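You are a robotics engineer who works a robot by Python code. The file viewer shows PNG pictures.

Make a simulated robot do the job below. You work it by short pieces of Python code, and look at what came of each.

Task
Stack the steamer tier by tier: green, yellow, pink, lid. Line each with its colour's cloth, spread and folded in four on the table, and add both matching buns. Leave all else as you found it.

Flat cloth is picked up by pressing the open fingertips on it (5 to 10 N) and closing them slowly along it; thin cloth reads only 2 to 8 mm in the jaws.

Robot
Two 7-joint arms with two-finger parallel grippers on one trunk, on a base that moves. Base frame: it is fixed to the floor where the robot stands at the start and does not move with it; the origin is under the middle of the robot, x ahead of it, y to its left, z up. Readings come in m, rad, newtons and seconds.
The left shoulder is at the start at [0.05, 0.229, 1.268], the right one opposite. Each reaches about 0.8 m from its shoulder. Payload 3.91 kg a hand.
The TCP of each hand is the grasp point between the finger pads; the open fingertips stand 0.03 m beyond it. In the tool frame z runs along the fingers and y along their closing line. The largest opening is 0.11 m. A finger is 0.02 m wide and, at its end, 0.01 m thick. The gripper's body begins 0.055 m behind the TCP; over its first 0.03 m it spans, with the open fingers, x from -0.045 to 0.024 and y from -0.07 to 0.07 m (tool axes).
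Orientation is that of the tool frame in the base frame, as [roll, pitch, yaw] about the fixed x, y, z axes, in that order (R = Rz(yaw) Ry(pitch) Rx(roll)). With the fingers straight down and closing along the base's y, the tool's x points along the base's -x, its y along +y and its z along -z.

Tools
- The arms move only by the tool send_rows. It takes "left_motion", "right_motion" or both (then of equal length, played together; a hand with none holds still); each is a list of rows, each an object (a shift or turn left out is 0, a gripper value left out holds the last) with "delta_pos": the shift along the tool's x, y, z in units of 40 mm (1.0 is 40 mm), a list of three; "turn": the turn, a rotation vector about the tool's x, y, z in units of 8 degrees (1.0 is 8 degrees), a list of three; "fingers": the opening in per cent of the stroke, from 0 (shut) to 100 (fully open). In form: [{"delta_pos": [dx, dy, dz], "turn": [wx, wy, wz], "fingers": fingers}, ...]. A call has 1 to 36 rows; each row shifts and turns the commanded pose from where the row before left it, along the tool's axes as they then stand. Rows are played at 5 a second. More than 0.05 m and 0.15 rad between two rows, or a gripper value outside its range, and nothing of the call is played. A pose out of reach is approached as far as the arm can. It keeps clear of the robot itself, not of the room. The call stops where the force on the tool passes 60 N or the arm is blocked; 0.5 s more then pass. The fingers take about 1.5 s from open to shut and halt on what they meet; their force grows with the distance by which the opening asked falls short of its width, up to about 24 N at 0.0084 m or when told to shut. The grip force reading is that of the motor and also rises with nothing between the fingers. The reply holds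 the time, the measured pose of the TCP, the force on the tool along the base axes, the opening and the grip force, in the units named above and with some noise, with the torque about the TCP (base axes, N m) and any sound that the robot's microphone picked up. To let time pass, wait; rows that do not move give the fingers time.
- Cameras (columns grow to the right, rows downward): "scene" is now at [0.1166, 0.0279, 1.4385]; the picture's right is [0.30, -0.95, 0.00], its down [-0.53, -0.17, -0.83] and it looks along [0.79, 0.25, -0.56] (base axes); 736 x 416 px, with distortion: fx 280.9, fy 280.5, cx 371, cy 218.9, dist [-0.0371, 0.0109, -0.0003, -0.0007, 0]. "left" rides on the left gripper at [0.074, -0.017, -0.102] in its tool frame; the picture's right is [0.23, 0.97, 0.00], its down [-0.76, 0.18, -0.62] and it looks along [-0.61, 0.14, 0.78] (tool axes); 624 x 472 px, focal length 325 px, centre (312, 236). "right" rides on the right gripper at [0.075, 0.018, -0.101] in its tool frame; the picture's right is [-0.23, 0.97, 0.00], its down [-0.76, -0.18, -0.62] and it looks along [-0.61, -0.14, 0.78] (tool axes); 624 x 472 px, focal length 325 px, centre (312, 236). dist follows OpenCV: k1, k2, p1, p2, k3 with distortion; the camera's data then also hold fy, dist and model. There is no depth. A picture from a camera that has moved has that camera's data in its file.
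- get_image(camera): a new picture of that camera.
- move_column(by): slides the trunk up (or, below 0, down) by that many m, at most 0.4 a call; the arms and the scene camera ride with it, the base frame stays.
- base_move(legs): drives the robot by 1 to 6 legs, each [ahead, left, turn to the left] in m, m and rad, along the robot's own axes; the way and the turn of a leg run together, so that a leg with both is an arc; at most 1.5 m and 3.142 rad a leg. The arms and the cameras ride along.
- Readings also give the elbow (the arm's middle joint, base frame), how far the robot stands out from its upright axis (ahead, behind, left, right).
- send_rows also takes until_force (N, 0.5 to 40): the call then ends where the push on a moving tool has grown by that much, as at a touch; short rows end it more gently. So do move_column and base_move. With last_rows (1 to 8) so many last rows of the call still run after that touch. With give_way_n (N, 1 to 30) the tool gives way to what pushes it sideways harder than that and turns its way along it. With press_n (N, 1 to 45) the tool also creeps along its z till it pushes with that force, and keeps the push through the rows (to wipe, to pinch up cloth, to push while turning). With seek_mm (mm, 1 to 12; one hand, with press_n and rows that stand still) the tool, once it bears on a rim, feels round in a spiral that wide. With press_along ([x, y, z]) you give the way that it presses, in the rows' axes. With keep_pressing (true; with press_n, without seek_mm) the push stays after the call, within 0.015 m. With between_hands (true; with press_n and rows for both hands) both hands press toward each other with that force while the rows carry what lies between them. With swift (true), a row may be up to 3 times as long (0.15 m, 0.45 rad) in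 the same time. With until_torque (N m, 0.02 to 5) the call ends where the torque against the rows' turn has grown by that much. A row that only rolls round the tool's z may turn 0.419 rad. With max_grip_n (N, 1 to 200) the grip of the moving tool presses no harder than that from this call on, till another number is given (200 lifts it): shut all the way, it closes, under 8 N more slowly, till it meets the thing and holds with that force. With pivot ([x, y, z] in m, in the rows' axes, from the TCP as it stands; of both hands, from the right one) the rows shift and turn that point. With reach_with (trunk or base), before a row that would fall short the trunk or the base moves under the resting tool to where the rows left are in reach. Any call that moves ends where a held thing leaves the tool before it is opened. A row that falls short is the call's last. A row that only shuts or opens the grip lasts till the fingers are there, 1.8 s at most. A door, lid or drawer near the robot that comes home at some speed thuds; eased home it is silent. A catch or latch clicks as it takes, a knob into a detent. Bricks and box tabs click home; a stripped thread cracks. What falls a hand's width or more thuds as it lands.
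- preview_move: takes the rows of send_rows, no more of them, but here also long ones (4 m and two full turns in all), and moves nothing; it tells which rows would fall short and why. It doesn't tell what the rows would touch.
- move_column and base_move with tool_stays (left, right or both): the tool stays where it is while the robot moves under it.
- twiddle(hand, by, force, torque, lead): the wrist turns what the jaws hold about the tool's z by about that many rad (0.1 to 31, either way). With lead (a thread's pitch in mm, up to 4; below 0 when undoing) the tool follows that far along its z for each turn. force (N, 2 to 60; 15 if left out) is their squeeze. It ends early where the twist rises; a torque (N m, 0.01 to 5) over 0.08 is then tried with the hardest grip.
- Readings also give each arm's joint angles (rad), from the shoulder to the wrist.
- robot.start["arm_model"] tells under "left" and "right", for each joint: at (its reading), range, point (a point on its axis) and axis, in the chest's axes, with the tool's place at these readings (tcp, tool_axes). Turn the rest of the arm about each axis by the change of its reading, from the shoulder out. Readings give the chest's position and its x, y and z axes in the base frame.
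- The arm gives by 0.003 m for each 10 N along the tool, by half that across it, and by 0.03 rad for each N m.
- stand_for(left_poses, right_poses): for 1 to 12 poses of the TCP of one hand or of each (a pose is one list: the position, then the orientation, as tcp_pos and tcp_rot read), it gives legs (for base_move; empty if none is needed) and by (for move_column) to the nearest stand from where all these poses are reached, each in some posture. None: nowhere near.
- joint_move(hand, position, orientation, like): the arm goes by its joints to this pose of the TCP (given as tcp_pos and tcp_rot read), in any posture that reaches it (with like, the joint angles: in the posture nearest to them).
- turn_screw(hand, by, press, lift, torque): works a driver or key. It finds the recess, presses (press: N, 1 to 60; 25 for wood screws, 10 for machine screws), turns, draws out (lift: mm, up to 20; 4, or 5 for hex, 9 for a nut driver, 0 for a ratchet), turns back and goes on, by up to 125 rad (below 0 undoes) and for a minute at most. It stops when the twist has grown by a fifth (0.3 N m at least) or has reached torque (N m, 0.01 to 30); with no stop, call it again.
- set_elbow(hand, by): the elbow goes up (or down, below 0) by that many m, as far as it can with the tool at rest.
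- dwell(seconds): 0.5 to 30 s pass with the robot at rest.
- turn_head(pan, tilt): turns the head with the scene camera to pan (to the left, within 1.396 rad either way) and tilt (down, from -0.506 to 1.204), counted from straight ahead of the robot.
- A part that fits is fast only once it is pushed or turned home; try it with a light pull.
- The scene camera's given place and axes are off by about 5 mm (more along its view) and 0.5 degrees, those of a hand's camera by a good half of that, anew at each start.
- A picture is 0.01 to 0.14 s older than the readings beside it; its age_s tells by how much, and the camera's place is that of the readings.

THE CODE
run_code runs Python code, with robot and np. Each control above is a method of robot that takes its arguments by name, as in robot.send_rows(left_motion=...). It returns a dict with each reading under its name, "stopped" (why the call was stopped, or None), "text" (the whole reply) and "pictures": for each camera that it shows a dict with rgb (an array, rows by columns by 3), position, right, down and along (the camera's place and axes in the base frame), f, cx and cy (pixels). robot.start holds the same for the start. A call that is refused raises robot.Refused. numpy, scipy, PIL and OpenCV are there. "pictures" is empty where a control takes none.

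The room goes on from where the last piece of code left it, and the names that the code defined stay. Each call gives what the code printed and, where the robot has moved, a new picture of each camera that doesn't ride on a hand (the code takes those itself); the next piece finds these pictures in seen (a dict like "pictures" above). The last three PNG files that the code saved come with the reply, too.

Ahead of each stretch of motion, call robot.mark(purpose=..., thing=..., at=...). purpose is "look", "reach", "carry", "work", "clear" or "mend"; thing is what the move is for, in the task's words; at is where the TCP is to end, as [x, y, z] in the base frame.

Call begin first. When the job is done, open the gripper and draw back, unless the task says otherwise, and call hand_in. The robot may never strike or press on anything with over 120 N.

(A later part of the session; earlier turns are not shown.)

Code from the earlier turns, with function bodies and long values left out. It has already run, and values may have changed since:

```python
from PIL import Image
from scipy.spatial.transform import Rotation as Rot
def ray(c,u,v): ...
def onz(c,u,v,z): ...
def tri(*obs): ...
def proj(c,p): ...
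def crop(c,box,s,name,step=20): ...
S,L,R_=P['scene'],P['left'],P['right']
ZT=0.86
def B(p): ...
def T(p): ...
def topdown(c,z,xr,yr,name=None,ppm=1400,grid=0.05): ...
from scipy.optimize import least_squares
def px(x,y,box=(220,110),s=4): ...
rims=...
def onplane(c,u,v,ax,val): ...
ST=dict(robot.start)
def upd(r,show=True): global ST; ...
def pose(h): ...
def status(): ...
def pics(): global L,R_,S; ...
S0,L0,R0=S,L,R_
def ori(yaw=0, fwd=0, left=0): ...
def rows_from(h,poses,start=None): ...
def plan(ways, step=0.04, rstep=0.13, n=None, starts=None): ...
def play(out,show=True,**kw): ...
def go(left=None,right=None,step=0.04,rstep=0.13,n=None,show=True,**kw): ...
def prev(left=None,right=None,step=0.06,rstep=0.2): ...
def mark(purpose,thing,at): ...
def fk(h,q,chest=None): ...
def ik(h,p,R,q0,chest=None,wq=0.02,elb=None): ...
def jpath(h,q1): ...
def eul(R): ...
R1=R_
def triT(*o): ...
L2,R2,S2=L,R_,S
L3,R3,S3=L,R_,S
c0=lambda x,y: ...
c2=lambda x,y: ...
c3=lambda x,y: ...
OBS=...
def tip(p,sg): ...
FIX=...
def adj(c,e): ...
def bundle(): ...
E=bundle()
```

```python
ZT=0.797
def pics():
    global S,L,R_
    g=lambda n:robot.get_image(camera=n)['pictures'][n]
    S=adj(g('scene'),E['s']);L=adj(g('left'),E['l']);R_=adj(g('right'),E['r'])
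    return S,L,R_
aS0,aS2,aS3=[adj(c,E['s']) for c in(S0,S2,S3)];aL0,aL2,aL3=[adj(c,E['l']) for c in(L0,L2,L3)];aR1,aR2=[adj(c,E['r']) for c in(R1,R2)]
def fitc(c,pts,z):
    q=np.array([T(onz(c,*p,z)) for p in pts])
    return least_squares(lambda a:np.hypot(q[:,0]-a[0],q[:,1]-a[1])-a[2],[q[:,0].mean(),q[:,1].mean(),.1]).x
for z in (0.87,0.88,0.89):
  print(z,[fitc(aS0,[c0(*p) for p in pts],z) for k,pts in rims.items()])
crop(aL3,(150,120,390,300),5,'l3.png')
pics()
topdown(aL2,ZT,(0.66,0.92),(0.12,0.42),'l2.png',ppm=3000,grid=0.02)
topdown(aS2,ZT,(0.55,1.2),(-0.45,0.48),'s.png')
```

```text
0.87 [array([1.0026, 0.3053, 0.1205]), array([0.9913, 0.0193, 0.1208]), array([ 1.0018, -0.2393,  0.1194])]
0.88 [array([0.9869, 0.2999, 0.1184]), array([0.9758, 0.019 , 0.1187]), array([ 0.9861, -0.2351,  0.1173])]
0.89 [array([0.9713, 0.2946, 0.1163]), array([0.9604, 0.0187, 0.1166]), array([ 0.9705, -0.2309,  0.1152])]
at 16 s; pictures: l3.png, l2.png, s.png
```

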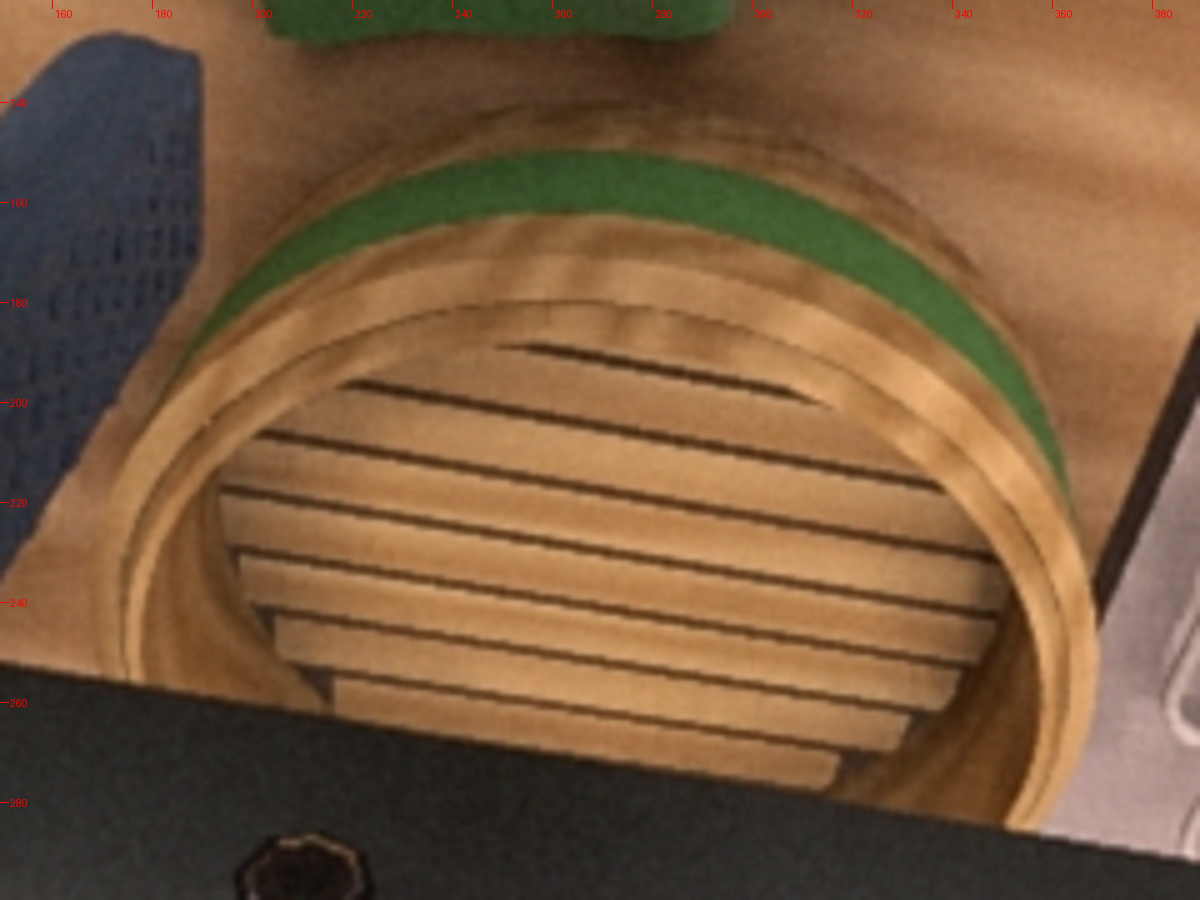

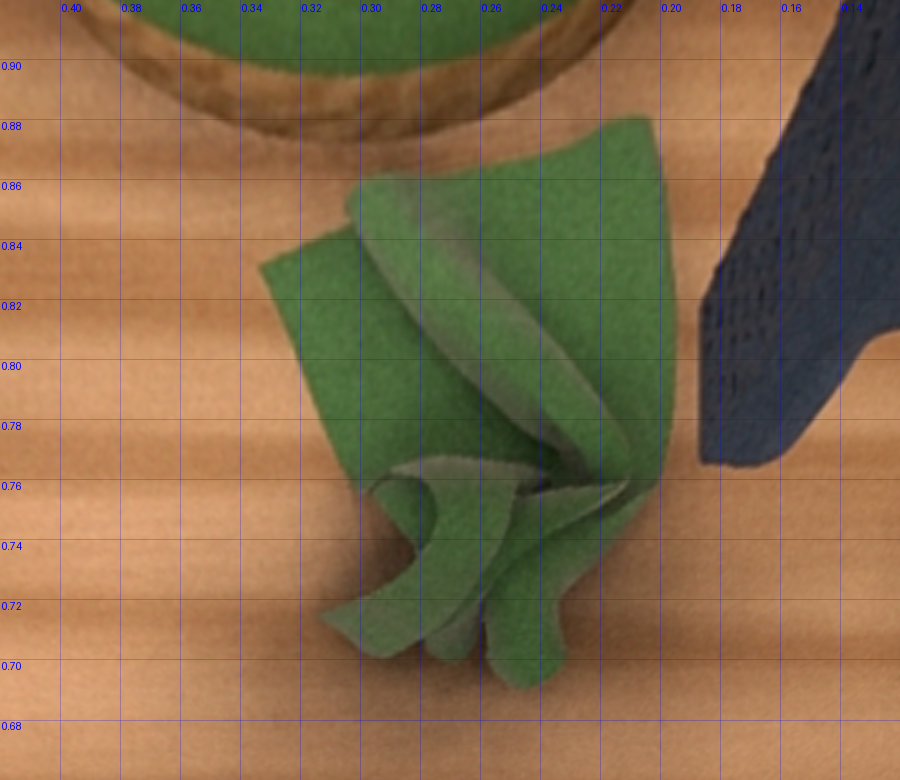

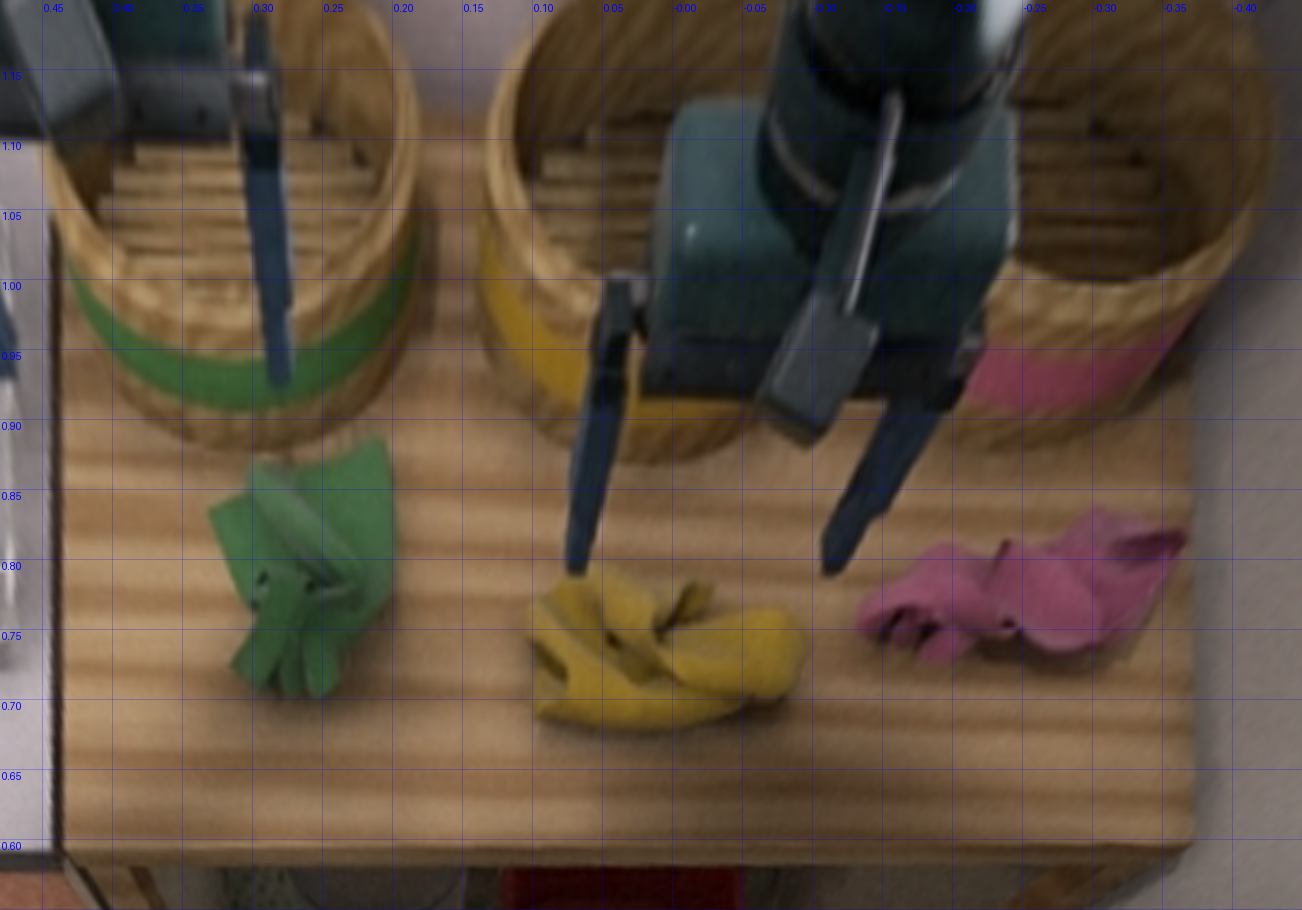

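```python
cl=lambda x,y:px(x,y,(150,120),5)
print('base',fitc(aL3,[cl(*p) for p in [(300,205),(400,142),(500,110),(620,100),(750,122),(870,178),(975,270)]],ZT))
for z in (0.86,0.87,0.88,0.89):
    print(z,'shoulder',fitc(aL3,[cl(*p) for p in [(100,600),(115,490),(190,390),(300,312),(430,266),(560,254),(700,270),(850,330),(980,430),(1070,555),(1100,670),(1085,750)]],z),
     'lip',fitc(aL3,[cl(*p) for p in [(125,660),(130,560),(160,480),(210,420),(300,360),(430,314),(560,300),(700,314),(850,370),(960,450),(1040,560),(1065,670),(1055,750)]],z),
     'inner',fitc(aL3,[cl(*p) for p in [(140,660),(150,570),(185,500),(240,440),(340,385),(480,345),(830,408),(945,492),(1010,580),(1040,680),(1030,760)]],z),
     'S3',fitc(aS3,[c3(*p) for p in [(135,545),(165,480),(230,443),(380,445),(440,490),(458,540)]],z))
print(ST['stands out'])
```

```text
base [0.9891 0.3033 0.1168]
0.86 shoulder [1.0055 0.3042 0.1249] lip [1.0088 0.3042 0.1186] inner [1.0149 0.3037 0.1143] S3 [1.01   0.3071 0.1221]
0.87 shoulder [0.996  0.3039 0.1208] lip [0.9992 0.3038 0.1147] inner [1.0051 0.3034 0.1105] S3 [0.998  0.3051 0.1199]
0.88 shoulder [0.9866 0.3035 0.1167] lip [0.9896 0.3035 0.1108] inner [0.9954 0.303  0.1067] S3 [0.986  0.3031 0.1177]
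0.89 shoulder [0.9771 0.3031 0.1126] lip [0.98   0.3031 0.1069] inner [0.9856 0.3026 0.103 ] S3 [0.974  0.3011 0.1155]
[0.6, 0.3, 0.39, 0.5]
at 16 s; pictures: none, as the robot has not moved
```

```python
mark('reach','green cloth',[0.80,0.31,0.96])
r=upd(robot.base_move(legs=[[0.035,0,0]]),False)
r=upd(robot.move_column(by=-0.09))
wl=[((0.79,0.33,0.94),ori(-66),0.04)]
wr=[((0.76,0.12,0.96),ori(80),0.04)]
prev(left=wl,right=wr)
```

```text
t 18.8 stopped None base [0.2724 0.2001] -0.001 chest z 1.179
  left [0.8242 0.3107 0.9706] z [ 0. -0. -1.] y [ 0.01  1.   -0.  ] open 0.11 gf 0.0 F [0.1 0.3 0.1] elb [0.617 0.525 1.2  ] q [ 1.66  0.38 -1.78  1.26  1.7  -1.43  0.86]
  right [0.6441 0.0503 0.9505] z [-0.  0. -1.] y [-0.  1.  0.] open 0.11 gf 0.1 F [-0.5  0.2 -0.5] elb [ 0.555 -0.236  1.175] q [ 1.57  0.79 -1.7   2.12  1.5  -1.46  1.34]
every row is in reach
at 19 s; pictures: scene
```

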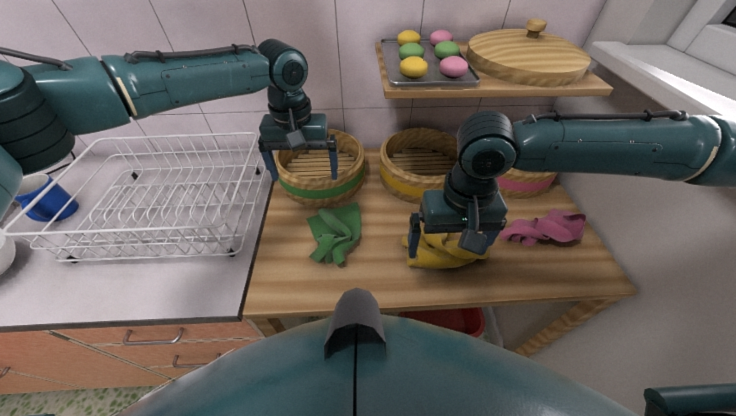

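```python
mark('reach','green cloth',[0.79,0.34,0.93])
go(left=[((0.79,0.345,0.93),ori(-66))],right=[((0.78,0.13,0.93),ori(80))])
pics()
def up(c,name,s=2): Image.fromarray(c['rgb'][:330]).resize((624*s,330*s),Image.BICUBIC).save(name)
def hand(c,name): crop(c,(0,0,624,320),2.4,name)
hand(L,'l.png');hand(R_,'r.png')
```

```text
["left joints allow a turn about the tool's z of: [2.793, -3.142]", "right joints allow a turn about the tool's z of: [3.316, -2.618]"]
t 21.6 stopped None base [0.2725 0.2   ] -0.001 chest z 1.1777
  left [0.7906 0.3443 0.9295] z [ 0. -0. -1.] y [0.92 0.4  0.  ] open 0.11 gf 0.0 F [-0.  -0.1  0.1] elb [0.599 0.569 1.178] q [ 1.59  0.53 -1.78  1.47  1.61 -1.37 -0.23]
  right [0.78   0.1304 0.9294] z [ 0. -0. -1.] y [-0.98  0.17 -0.  ] open 0.11 gf 0.1 F [-0.1 -0.4  0. ] elb [ 0.62  -0.12   1.161] q [ 1.52  0.36 -1.68  1.43  1.54 -1.44 -0.32]
at 22 s; pictures: scene, l.png, r.png
```

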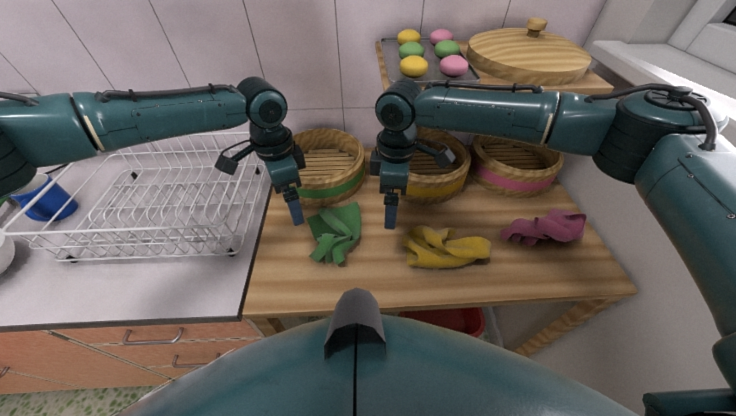

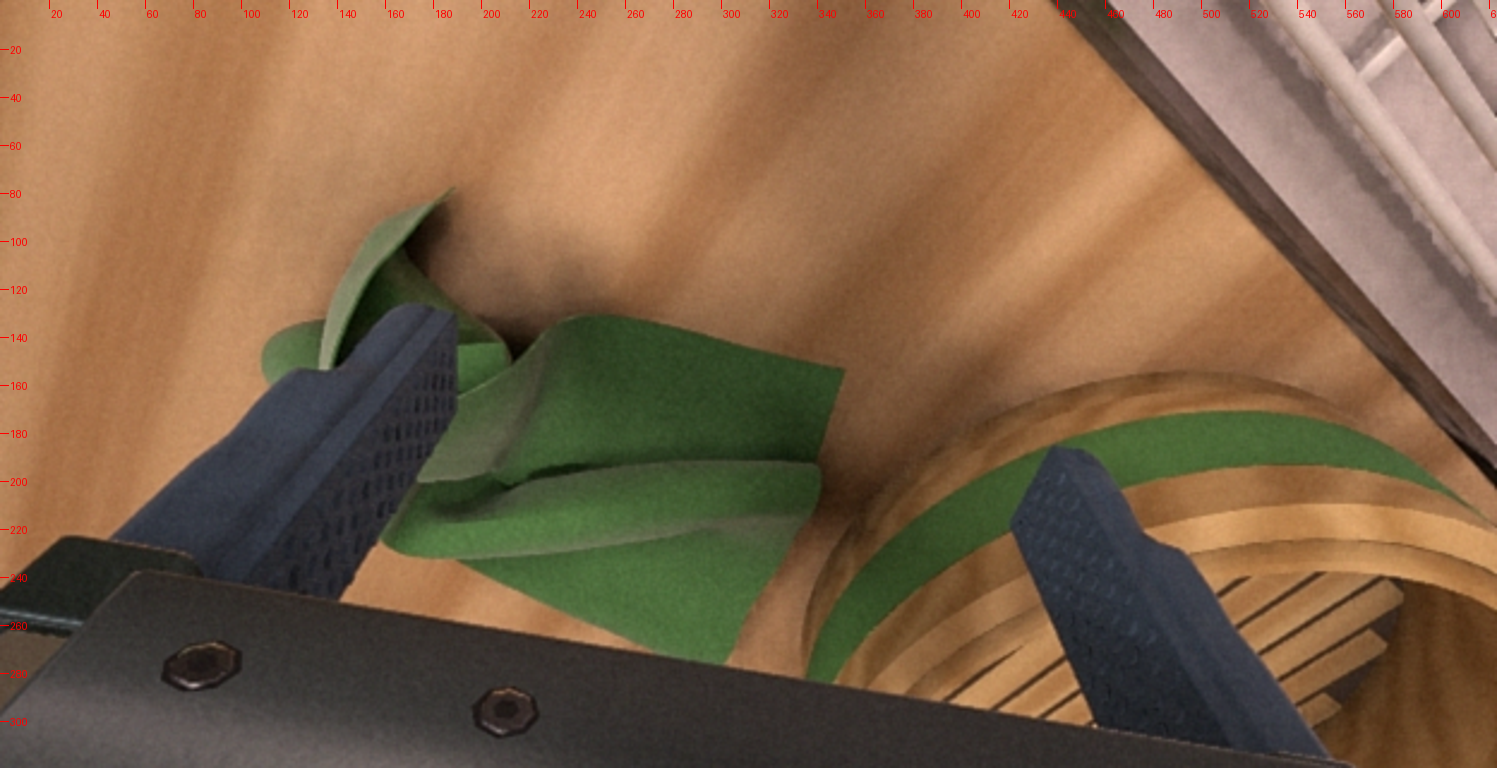

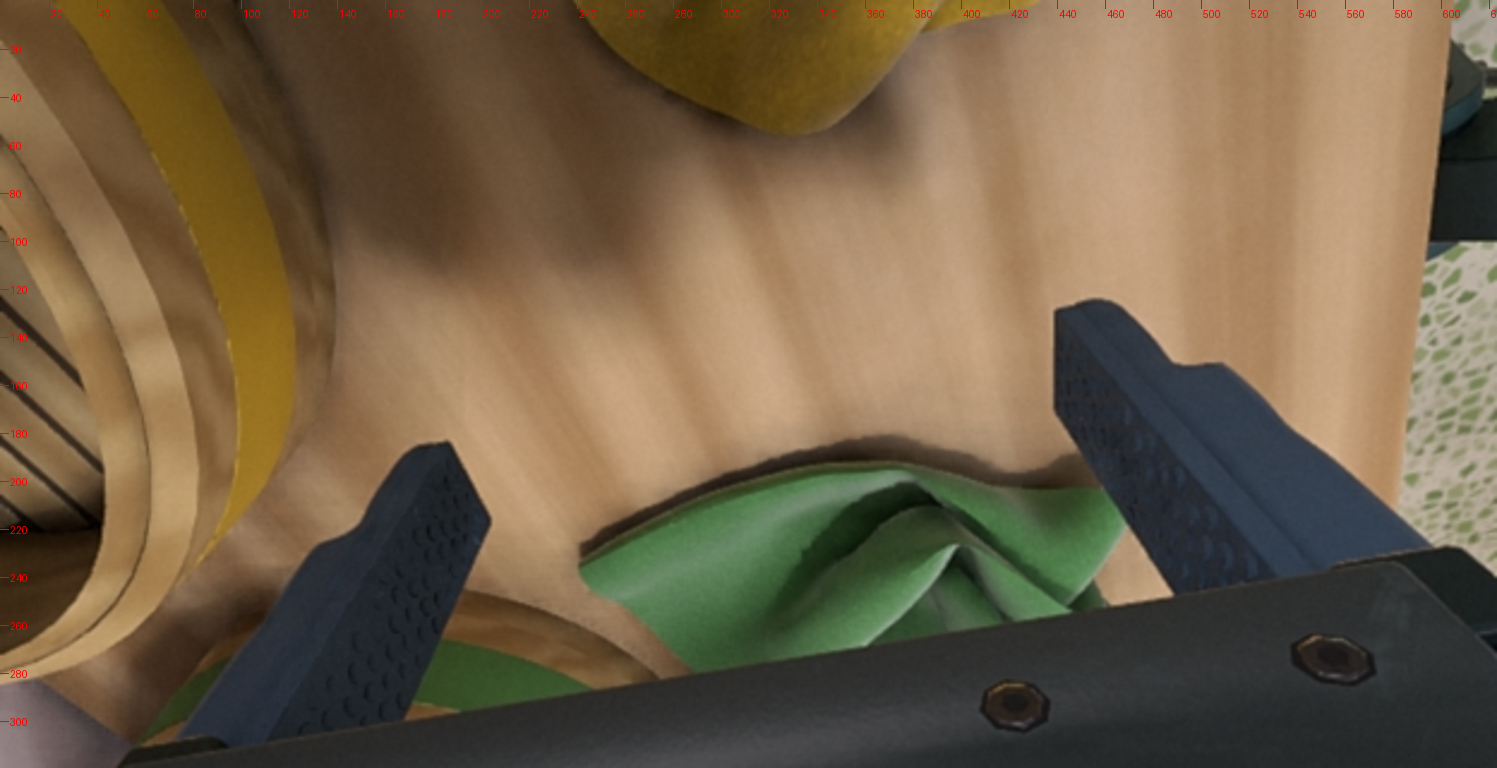

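```python
print('A',triT((L,351,153),(aL2,302.5,201.7),(aL3,325,113),(aR1,603,177.5)))
print('C',triT((L,189,77),(aL2,307,112),(aR2,587,127)),triT((L,189,77),(aL2,307,112)))
crop(L,(95,60,255,200),7,'l.png');crop(aR2,(490,100,610,200),8,'r.png',10);crop(S,(295,195,375,275),12,'s.png',10)
```

```text
A (array([0.8326, 0.3341, 0.7966]), [0.0017, 0.0012, 0.0015, 0.0009])
C (array([0.7137, 0.3147, 0.813 ]), [0.0022, 0.0042, 0.0045]) (array([0.7124, 0.3135, 0.8044]), [0.0002, 0.0002])
at 22 s; pictures: l.png, r.png, s.png
```

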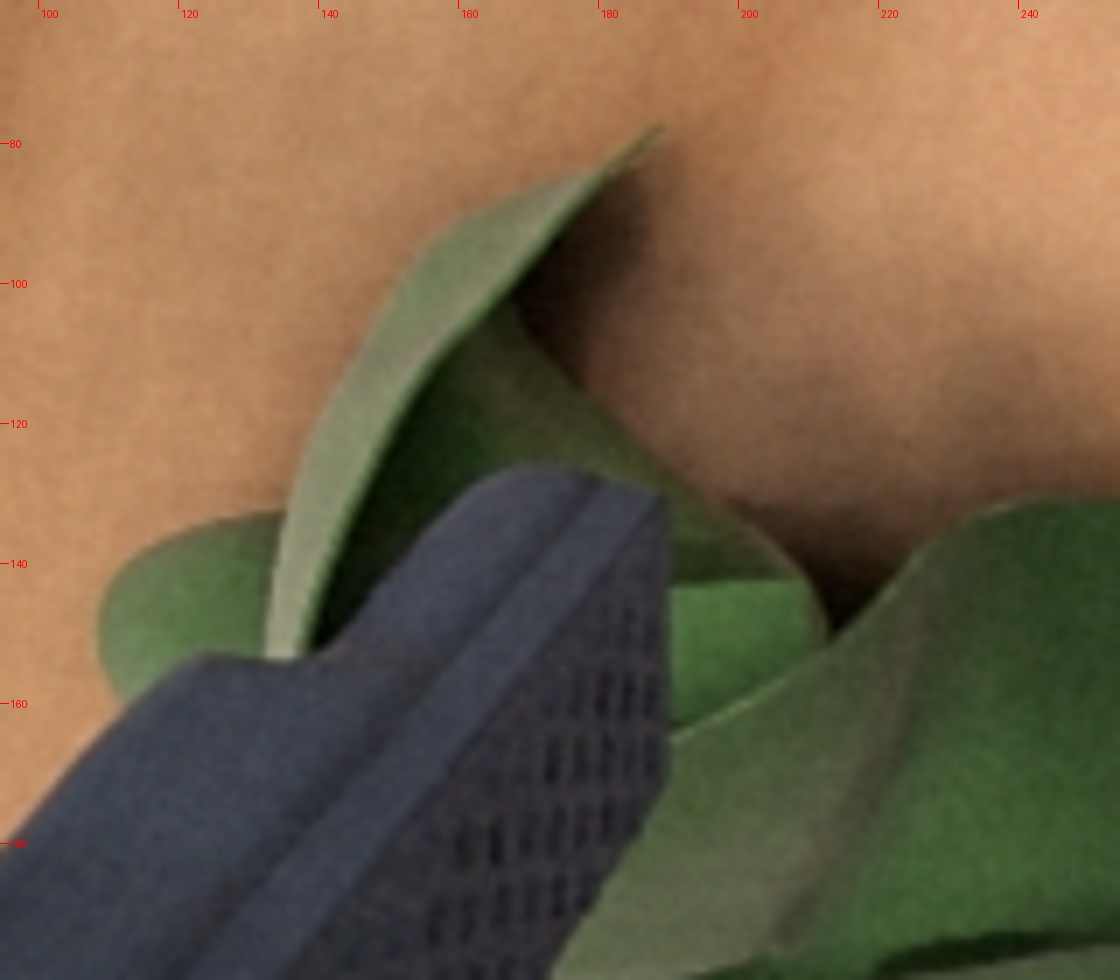

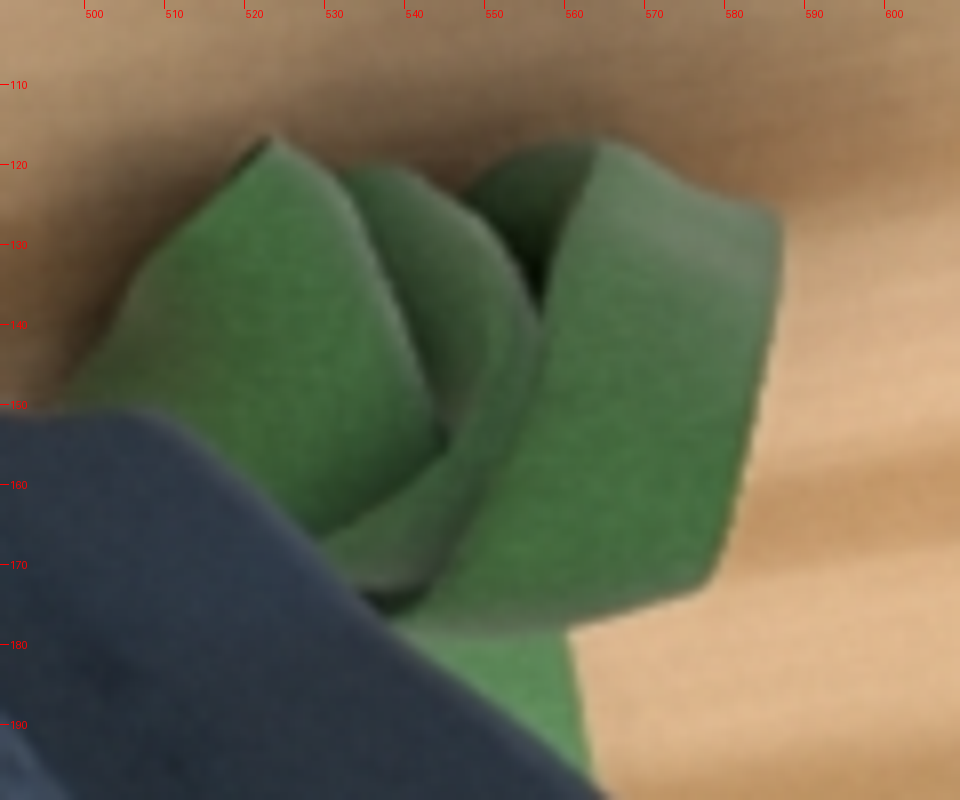

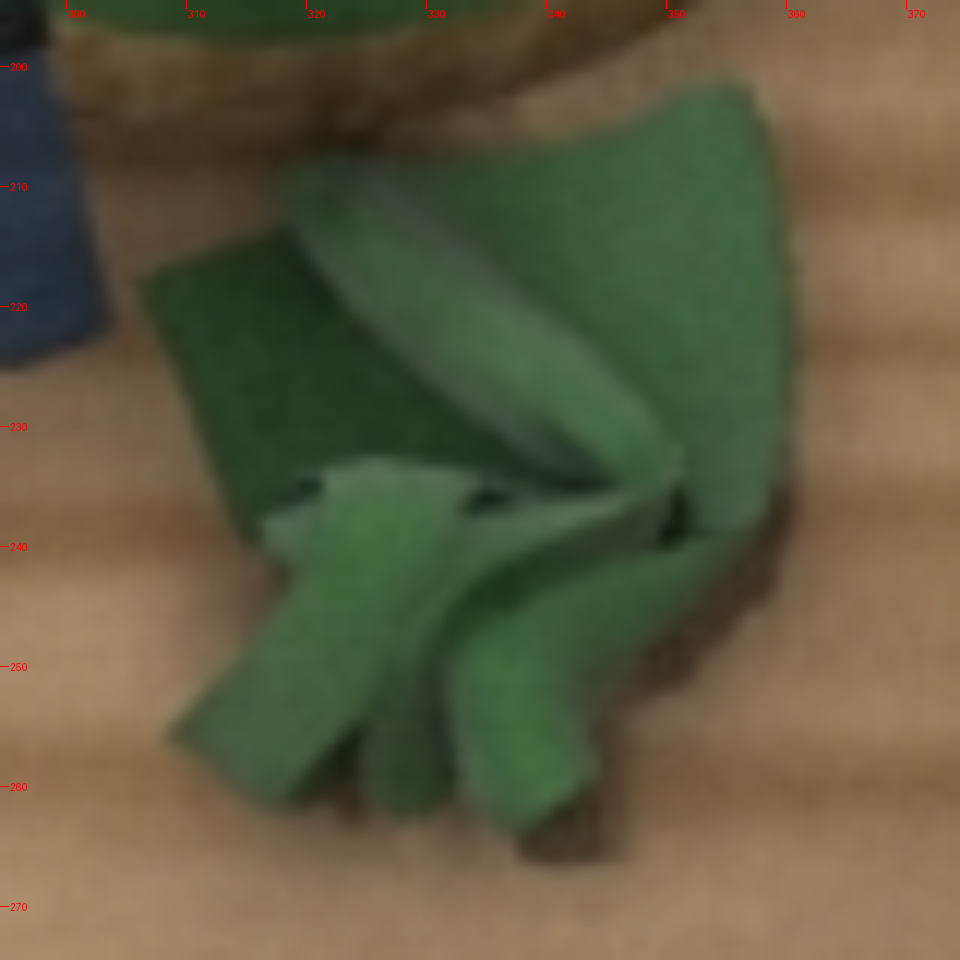

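```python
Cg=np.array([0.712,0.303])
mark('reach','green cloth',[*Cg,ZT+0.03])
go(left=[((0.722,0.312,0.895),ori(-42),0.048),((*Cg,ZT+0.042),ori(-42),0.048)],step=0.025,show=False)
pics();hand(L,'l.png')
r=go(left=[((*Cg,ZT+0.022),None)],step=0.004,until_force=4)
pics();hand(L,'l2.png')
```

```text
["left joints allow a turn about the tool's z of: [3.491, -2.443]"]
["left joints allow a turn about the tool's z of: [3.491, -2.443]", "stopped in row 6 (left hand): the force on the tool changed by as much as was asked; the commanded pose now lies on the row's line, as far along as the tool got"]
t 25.2 stopped stopped in row 6 (left hand): the force on the tool changed by as much as was asked; the commanded pose now lies on the row's line, as far along as the tool got base [0.2725 0.2   ] -0.001 chest z 1.1786
  left [0.7115 0.3035 0.8284] z [ 0.  0. -1.] y [0.67 0.74 0.  ] open 0.0477 gf 0.3 F [-0.4  0.2  0.7] elb [0.601 0.558 1.133] q [ 1.43  0.49 -1.91  1.67  1.4  -1.19  0.5 ]
  right [0.7798 0.1301 0.9295] z [ 0. -0. -1.] y [-0.98  0.18 -0.  ] open 0.11 gf 0.1 F [-0.1 -0.1 -0.2] elb [ 0.62  -0.121  1.161] q [ 1.52  0.36 -1.69  1.43  1.54 -1.43 -0.32]
at 25 s; pictures: scene, l.png, l2.png
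```

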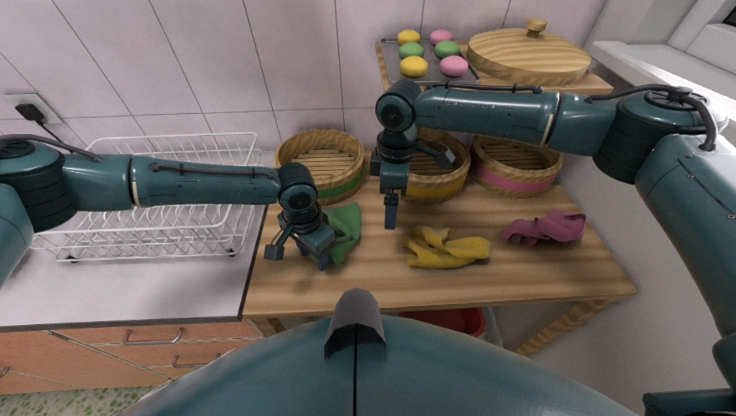

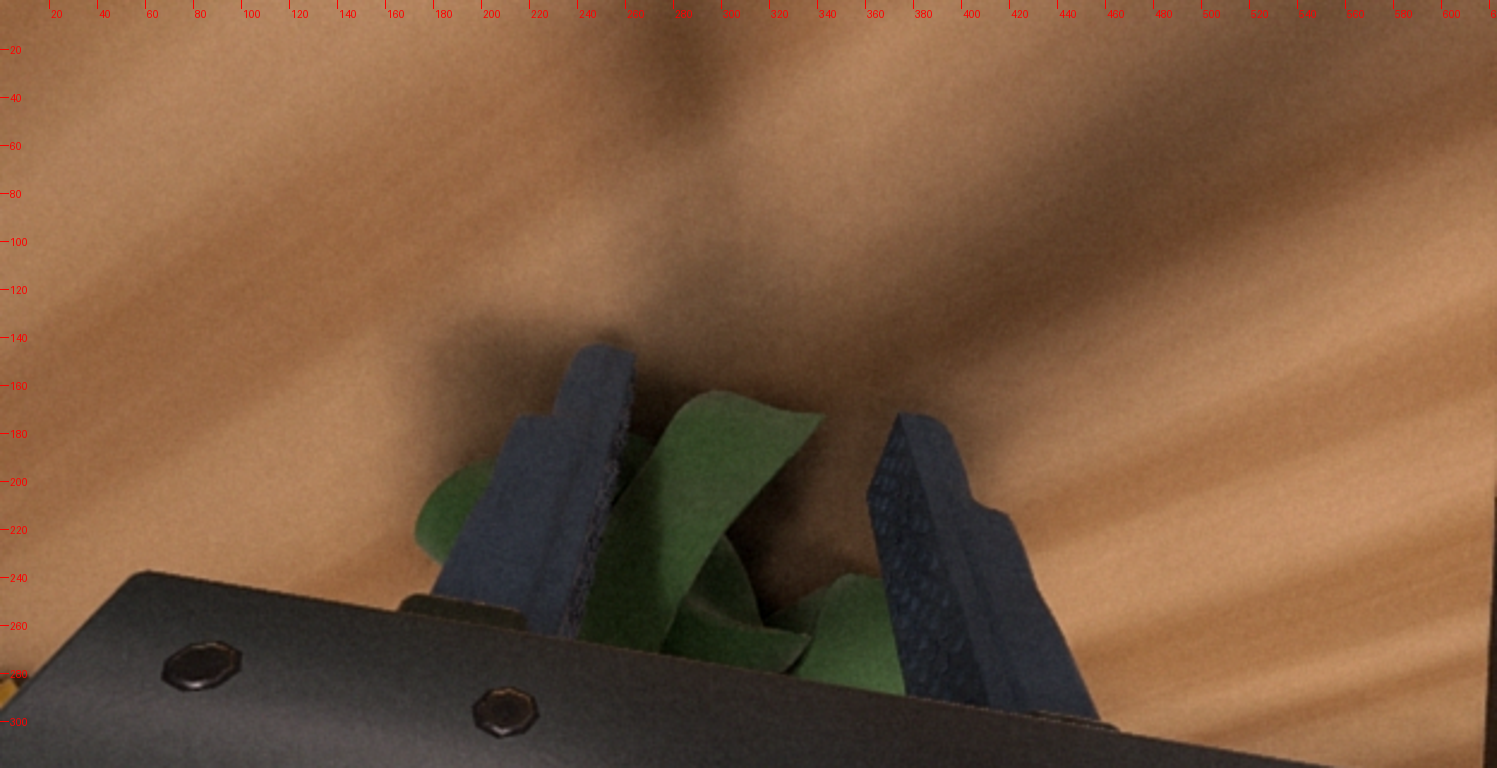

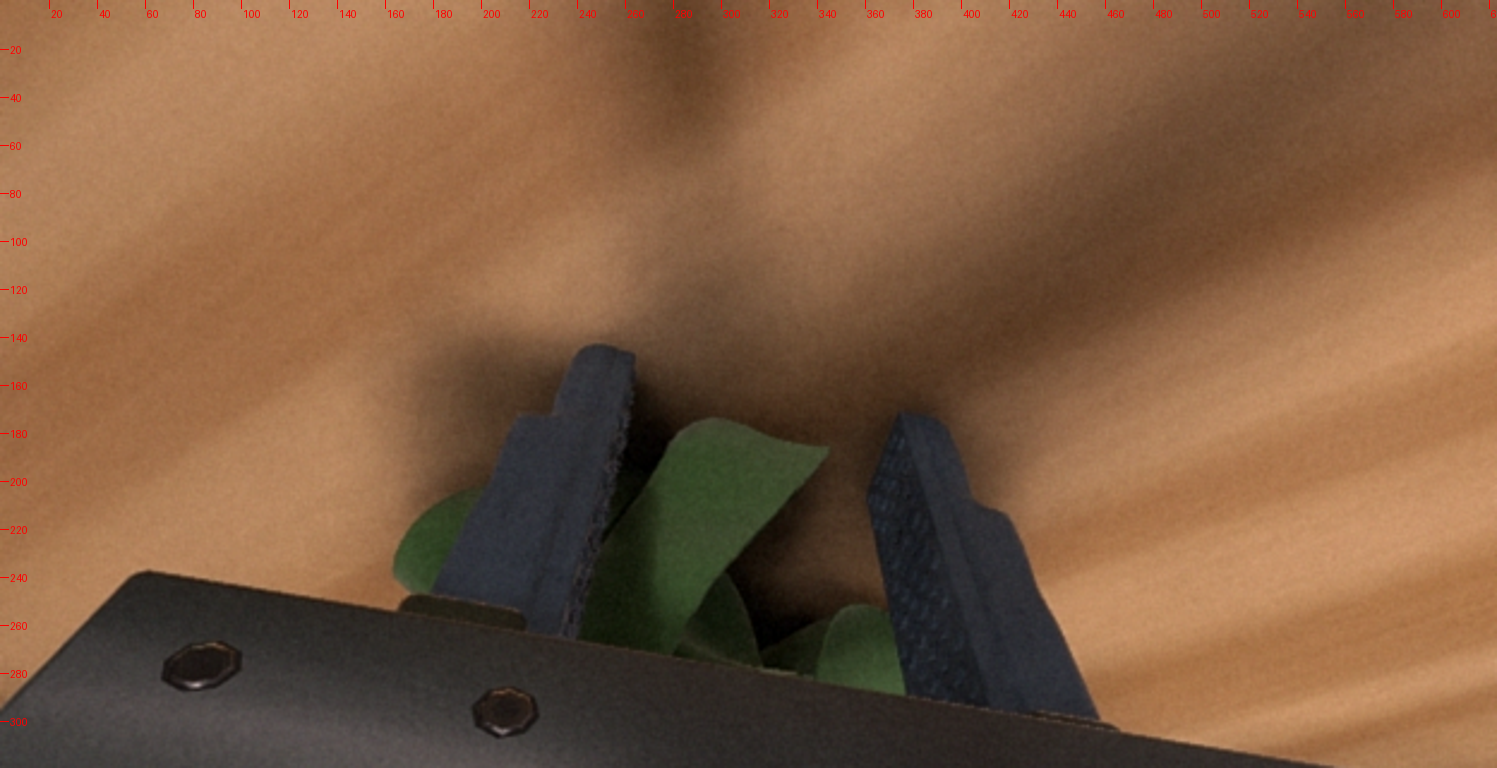

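```python
ZT=0.798;ZG=0.828
def fingers(vals,n=6,show=True,**kw):
    rw={}
    for h,v in vals.items():
        o=ST[h+'_opening']
        rw[h+'_motion']=[{'fingers':float(np.clip((o+(v-o)*(i+1)/n)/0.11*100,0,100))} for i in range(n)]
    r=upd(robot.send_rows(**rw,**kw),show)
    extra=[l for l in r['text'].split('\n') if l.split(':')[0] not in robot.start and 'joints allow' not in l]
    if extra: print(extra)
    return r
mark('work','green cloth',pose('left')[0])
fingers({'left':0},5)
pics();hand(L,'l.png')
mark('work','green cloth',[0.73,0.42,0.90])
go(left=[((0.712,0.33,0.875),ori(-48)),((0.735,0.42,0.90),ori(-60))],right=[((0.78,0.17,0.93),ori(90)),((0.785,0.235,0.93),ori(105))],step=0.02)
pics();hand(L,'l2.png');hand(R_,'r.png')
```

```text
t 27.6 stopped None base [0.2725 0.2   ] -0.001 chest z 1.1786
  left [0.7115 0.3035 0.8284] z [ 0.  0. -1.] y [0.66 0.75 0.  ] open 0.0099 gf 24.0 F [ 0.1  0.2 -0.1] elb [0.601 0.558 1.133] q [ 1.43  0.49 -1.91  1.67  1.4  -1.19  0.51]
  right [0.7799 0.1301 0.9295] z [ 0. -0. -1.] y [-0.98  0.18 -0.  ] open 0.11 gf 0.2 F [-0.  -0.1 -0.1] elb [ 0.62  -0.121  1.161] q [ 1.52  0.36 -1.69  1.43  1.54 -1.43 -0.32]
['left_mean force: [0.03, 0.14, -0.08]', 'right_mean force: [-0.01, -0.16, -0.17]']
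["left joints allow a turn about the tool's z of: [2.793, -3.142]", "right joints allow a turn about the tool's z of: [3.665, -2.269]"]
t 29.9 stopped None base [0.2725 0.2   ] -0.001 chest z 1.1786
  left [0.7366 0.4203 0.9   ] z [-0. -0. -1.] y [ 0.87  0.5  -0.01] open 0.0101 gf 23.9 F [ 0.3 -0.1 -0.3] elb [0.55  0.64  1.177] q [ 1.59  0.81 -1.88  1.74  1.54 -1.28 -0.12]
  right [0.7844 0.2354 0.9304] z [-0. -0. -1.] y [-0.97 -0.26  0.  ] open 0.11 gf 0.1 F [-0.1 -0.2  0.2] elb [ 0.633 -0.021  1.156] q [ 1.51  0.04 -1.67  1.13  1.56 -1.45 -0.73]
at 30 s; pictures: scene, l.png, l2.png, r.png
```

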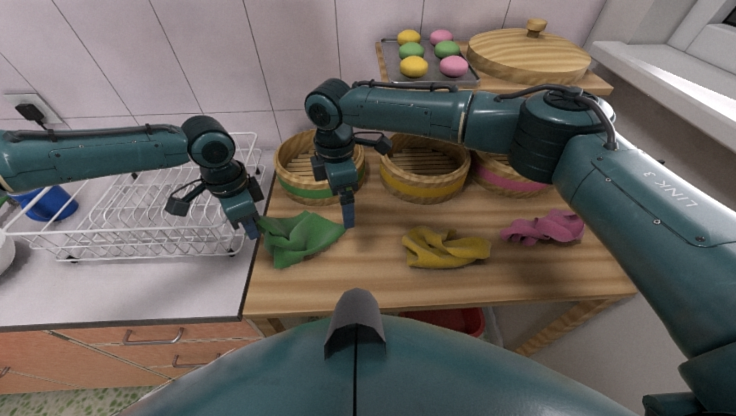

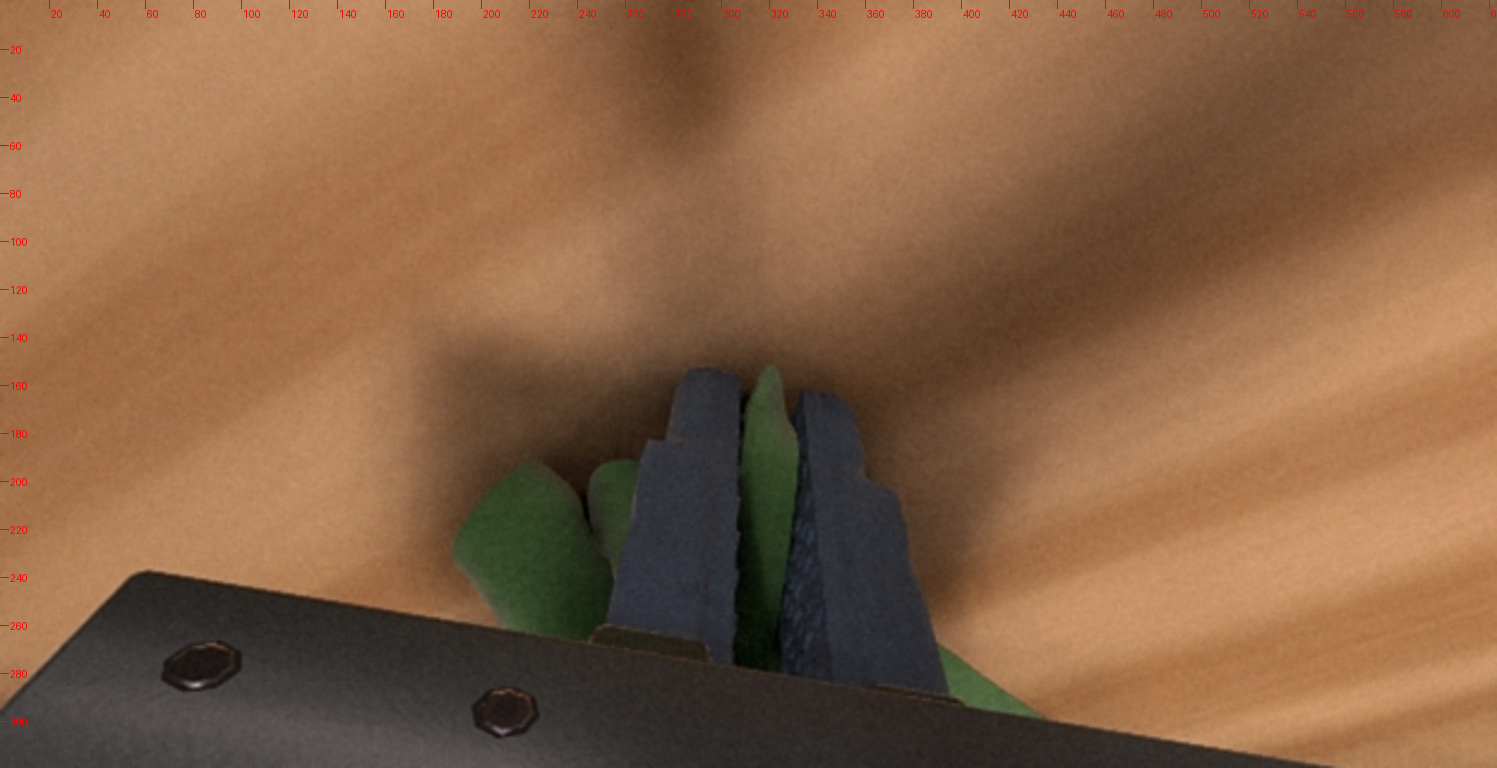

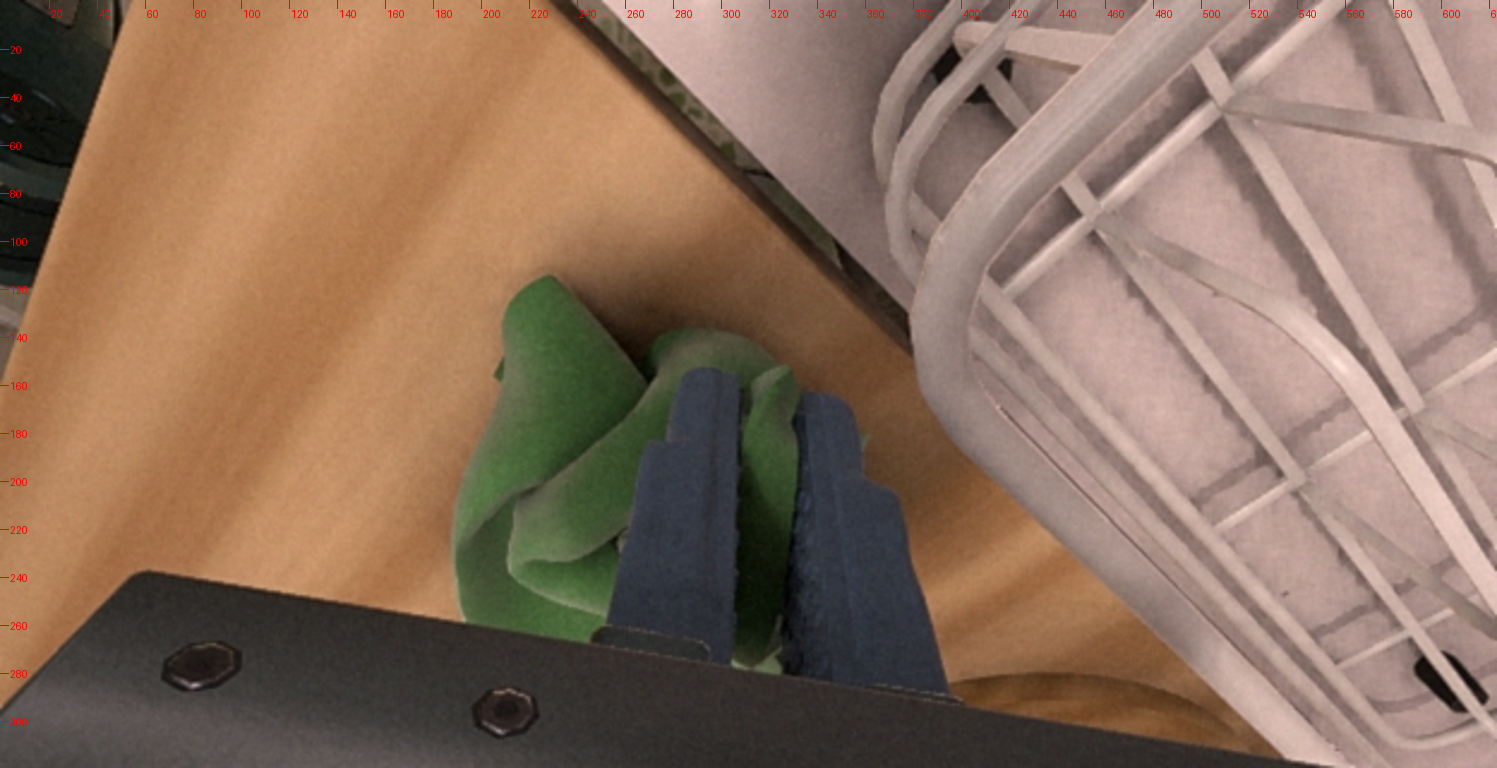

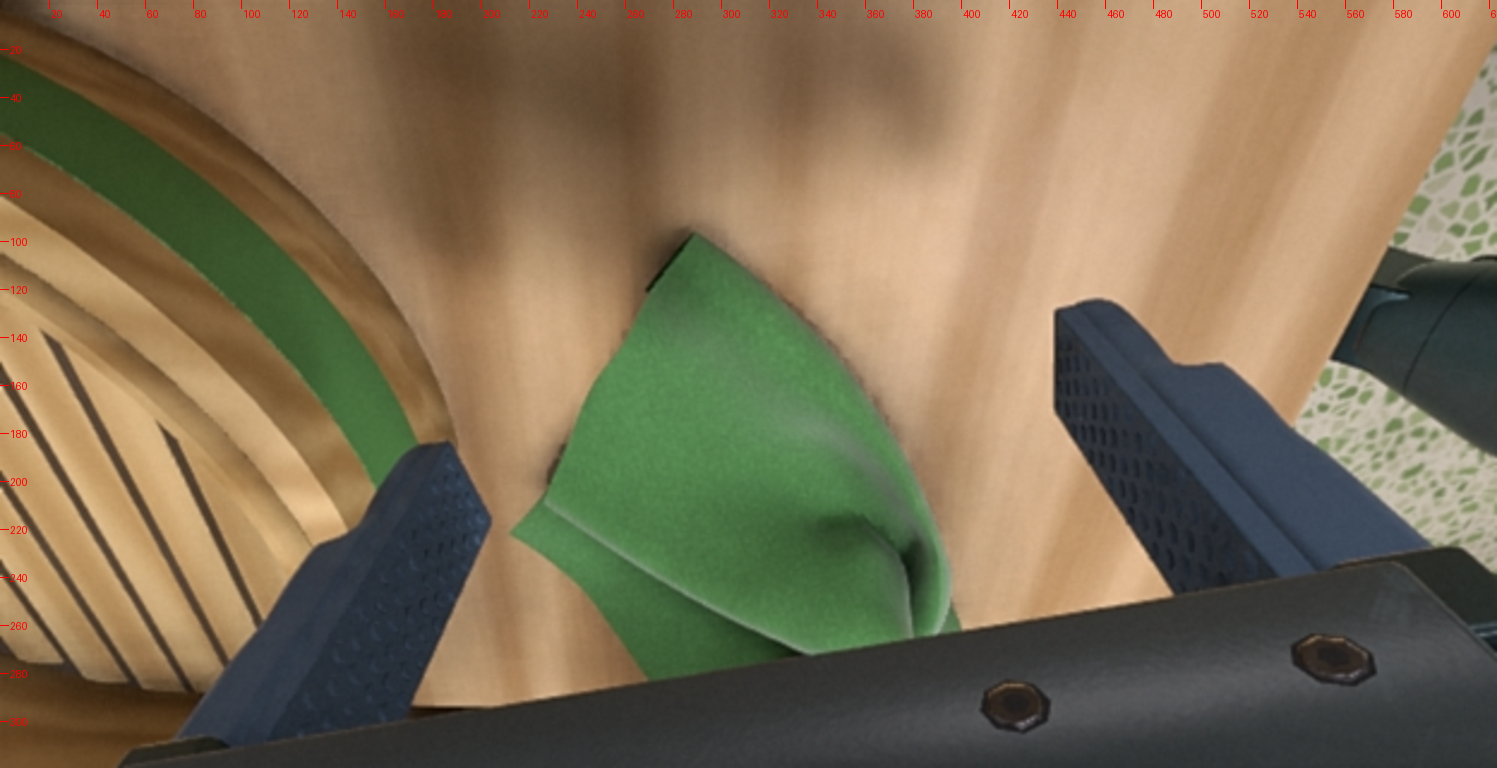

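```python
crop(S,(215,170,385,290),8,'s.png',10)
print('A',T(onz(R_,212,221,ZT)))
crop(aL2,(340,130,624,320),4,'l2.png')
for z in (0.88,0.9,0.92,0.94):
    print(z,[T(onz(L,*p,z)).round(3) for p in [(380,135),(390,170),(450,228),(530,312)]],[T(onz(aL3,*p,z)).round(3) for p in [(545,53),(500,105),(450,190)]])
Image.fromarray(aL3['rgb']).resize((1248,944)).save('l3.png')
```

```text
A [0.8671 0.3329 0.798 ]
0.88 [array([0.738, 0.456, 0.88 ]), array([0.752, 0.449, 0.88 ]), array([0.798, 0.45 , 0.88 ]), array([0.889, 0.448, 0.88 ])] [array([0.723, 0.479, 0.88 ]), array([0.766, 0.467, 0.88 ]), array([0.851, 0.466, 0.88 ])]
0.9 [array([0.729, 0.459, 0.9  ]), array([0.742, 0.453, 0.9  ]), array([0.78 , 0.453, 0.9  ]), array([0.856, 0.452, 0.9  ])] [array([0.723, 0.466, 0.9  ]), array([0.762, 0.455, 0.9  ]), array([0.842, 0.454, 0.9  ])]
0.92 [array([0.721, 0.462, 0.92 ]), array([0.731, 0.457, 0.92 ]), array([0.762, 0.457, 0.92 ]), array([0.824, 0.456, 0.92 ])] [array([0.722, 0.453, 0.92 ]), array([0.759, 0.443, 0.92 ]), array([0.832, 0.442, 0.92 ])]
0.94 [array([0.712, 0.464, 0.94 ]), array([0.72 , 0.461, 0.94 ]), array([0.744, 0.461, 0.94 ]), array([0.791, 0.46 , 0.94 ])] [array([0.722, 0.439, 0.94 ]), array([0.755, 0.43 , 0.94 ]), array([0.823, 0.43 , 0.94 ])]
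at 30 s; pictures: s.png, l2.png, l3.png
```

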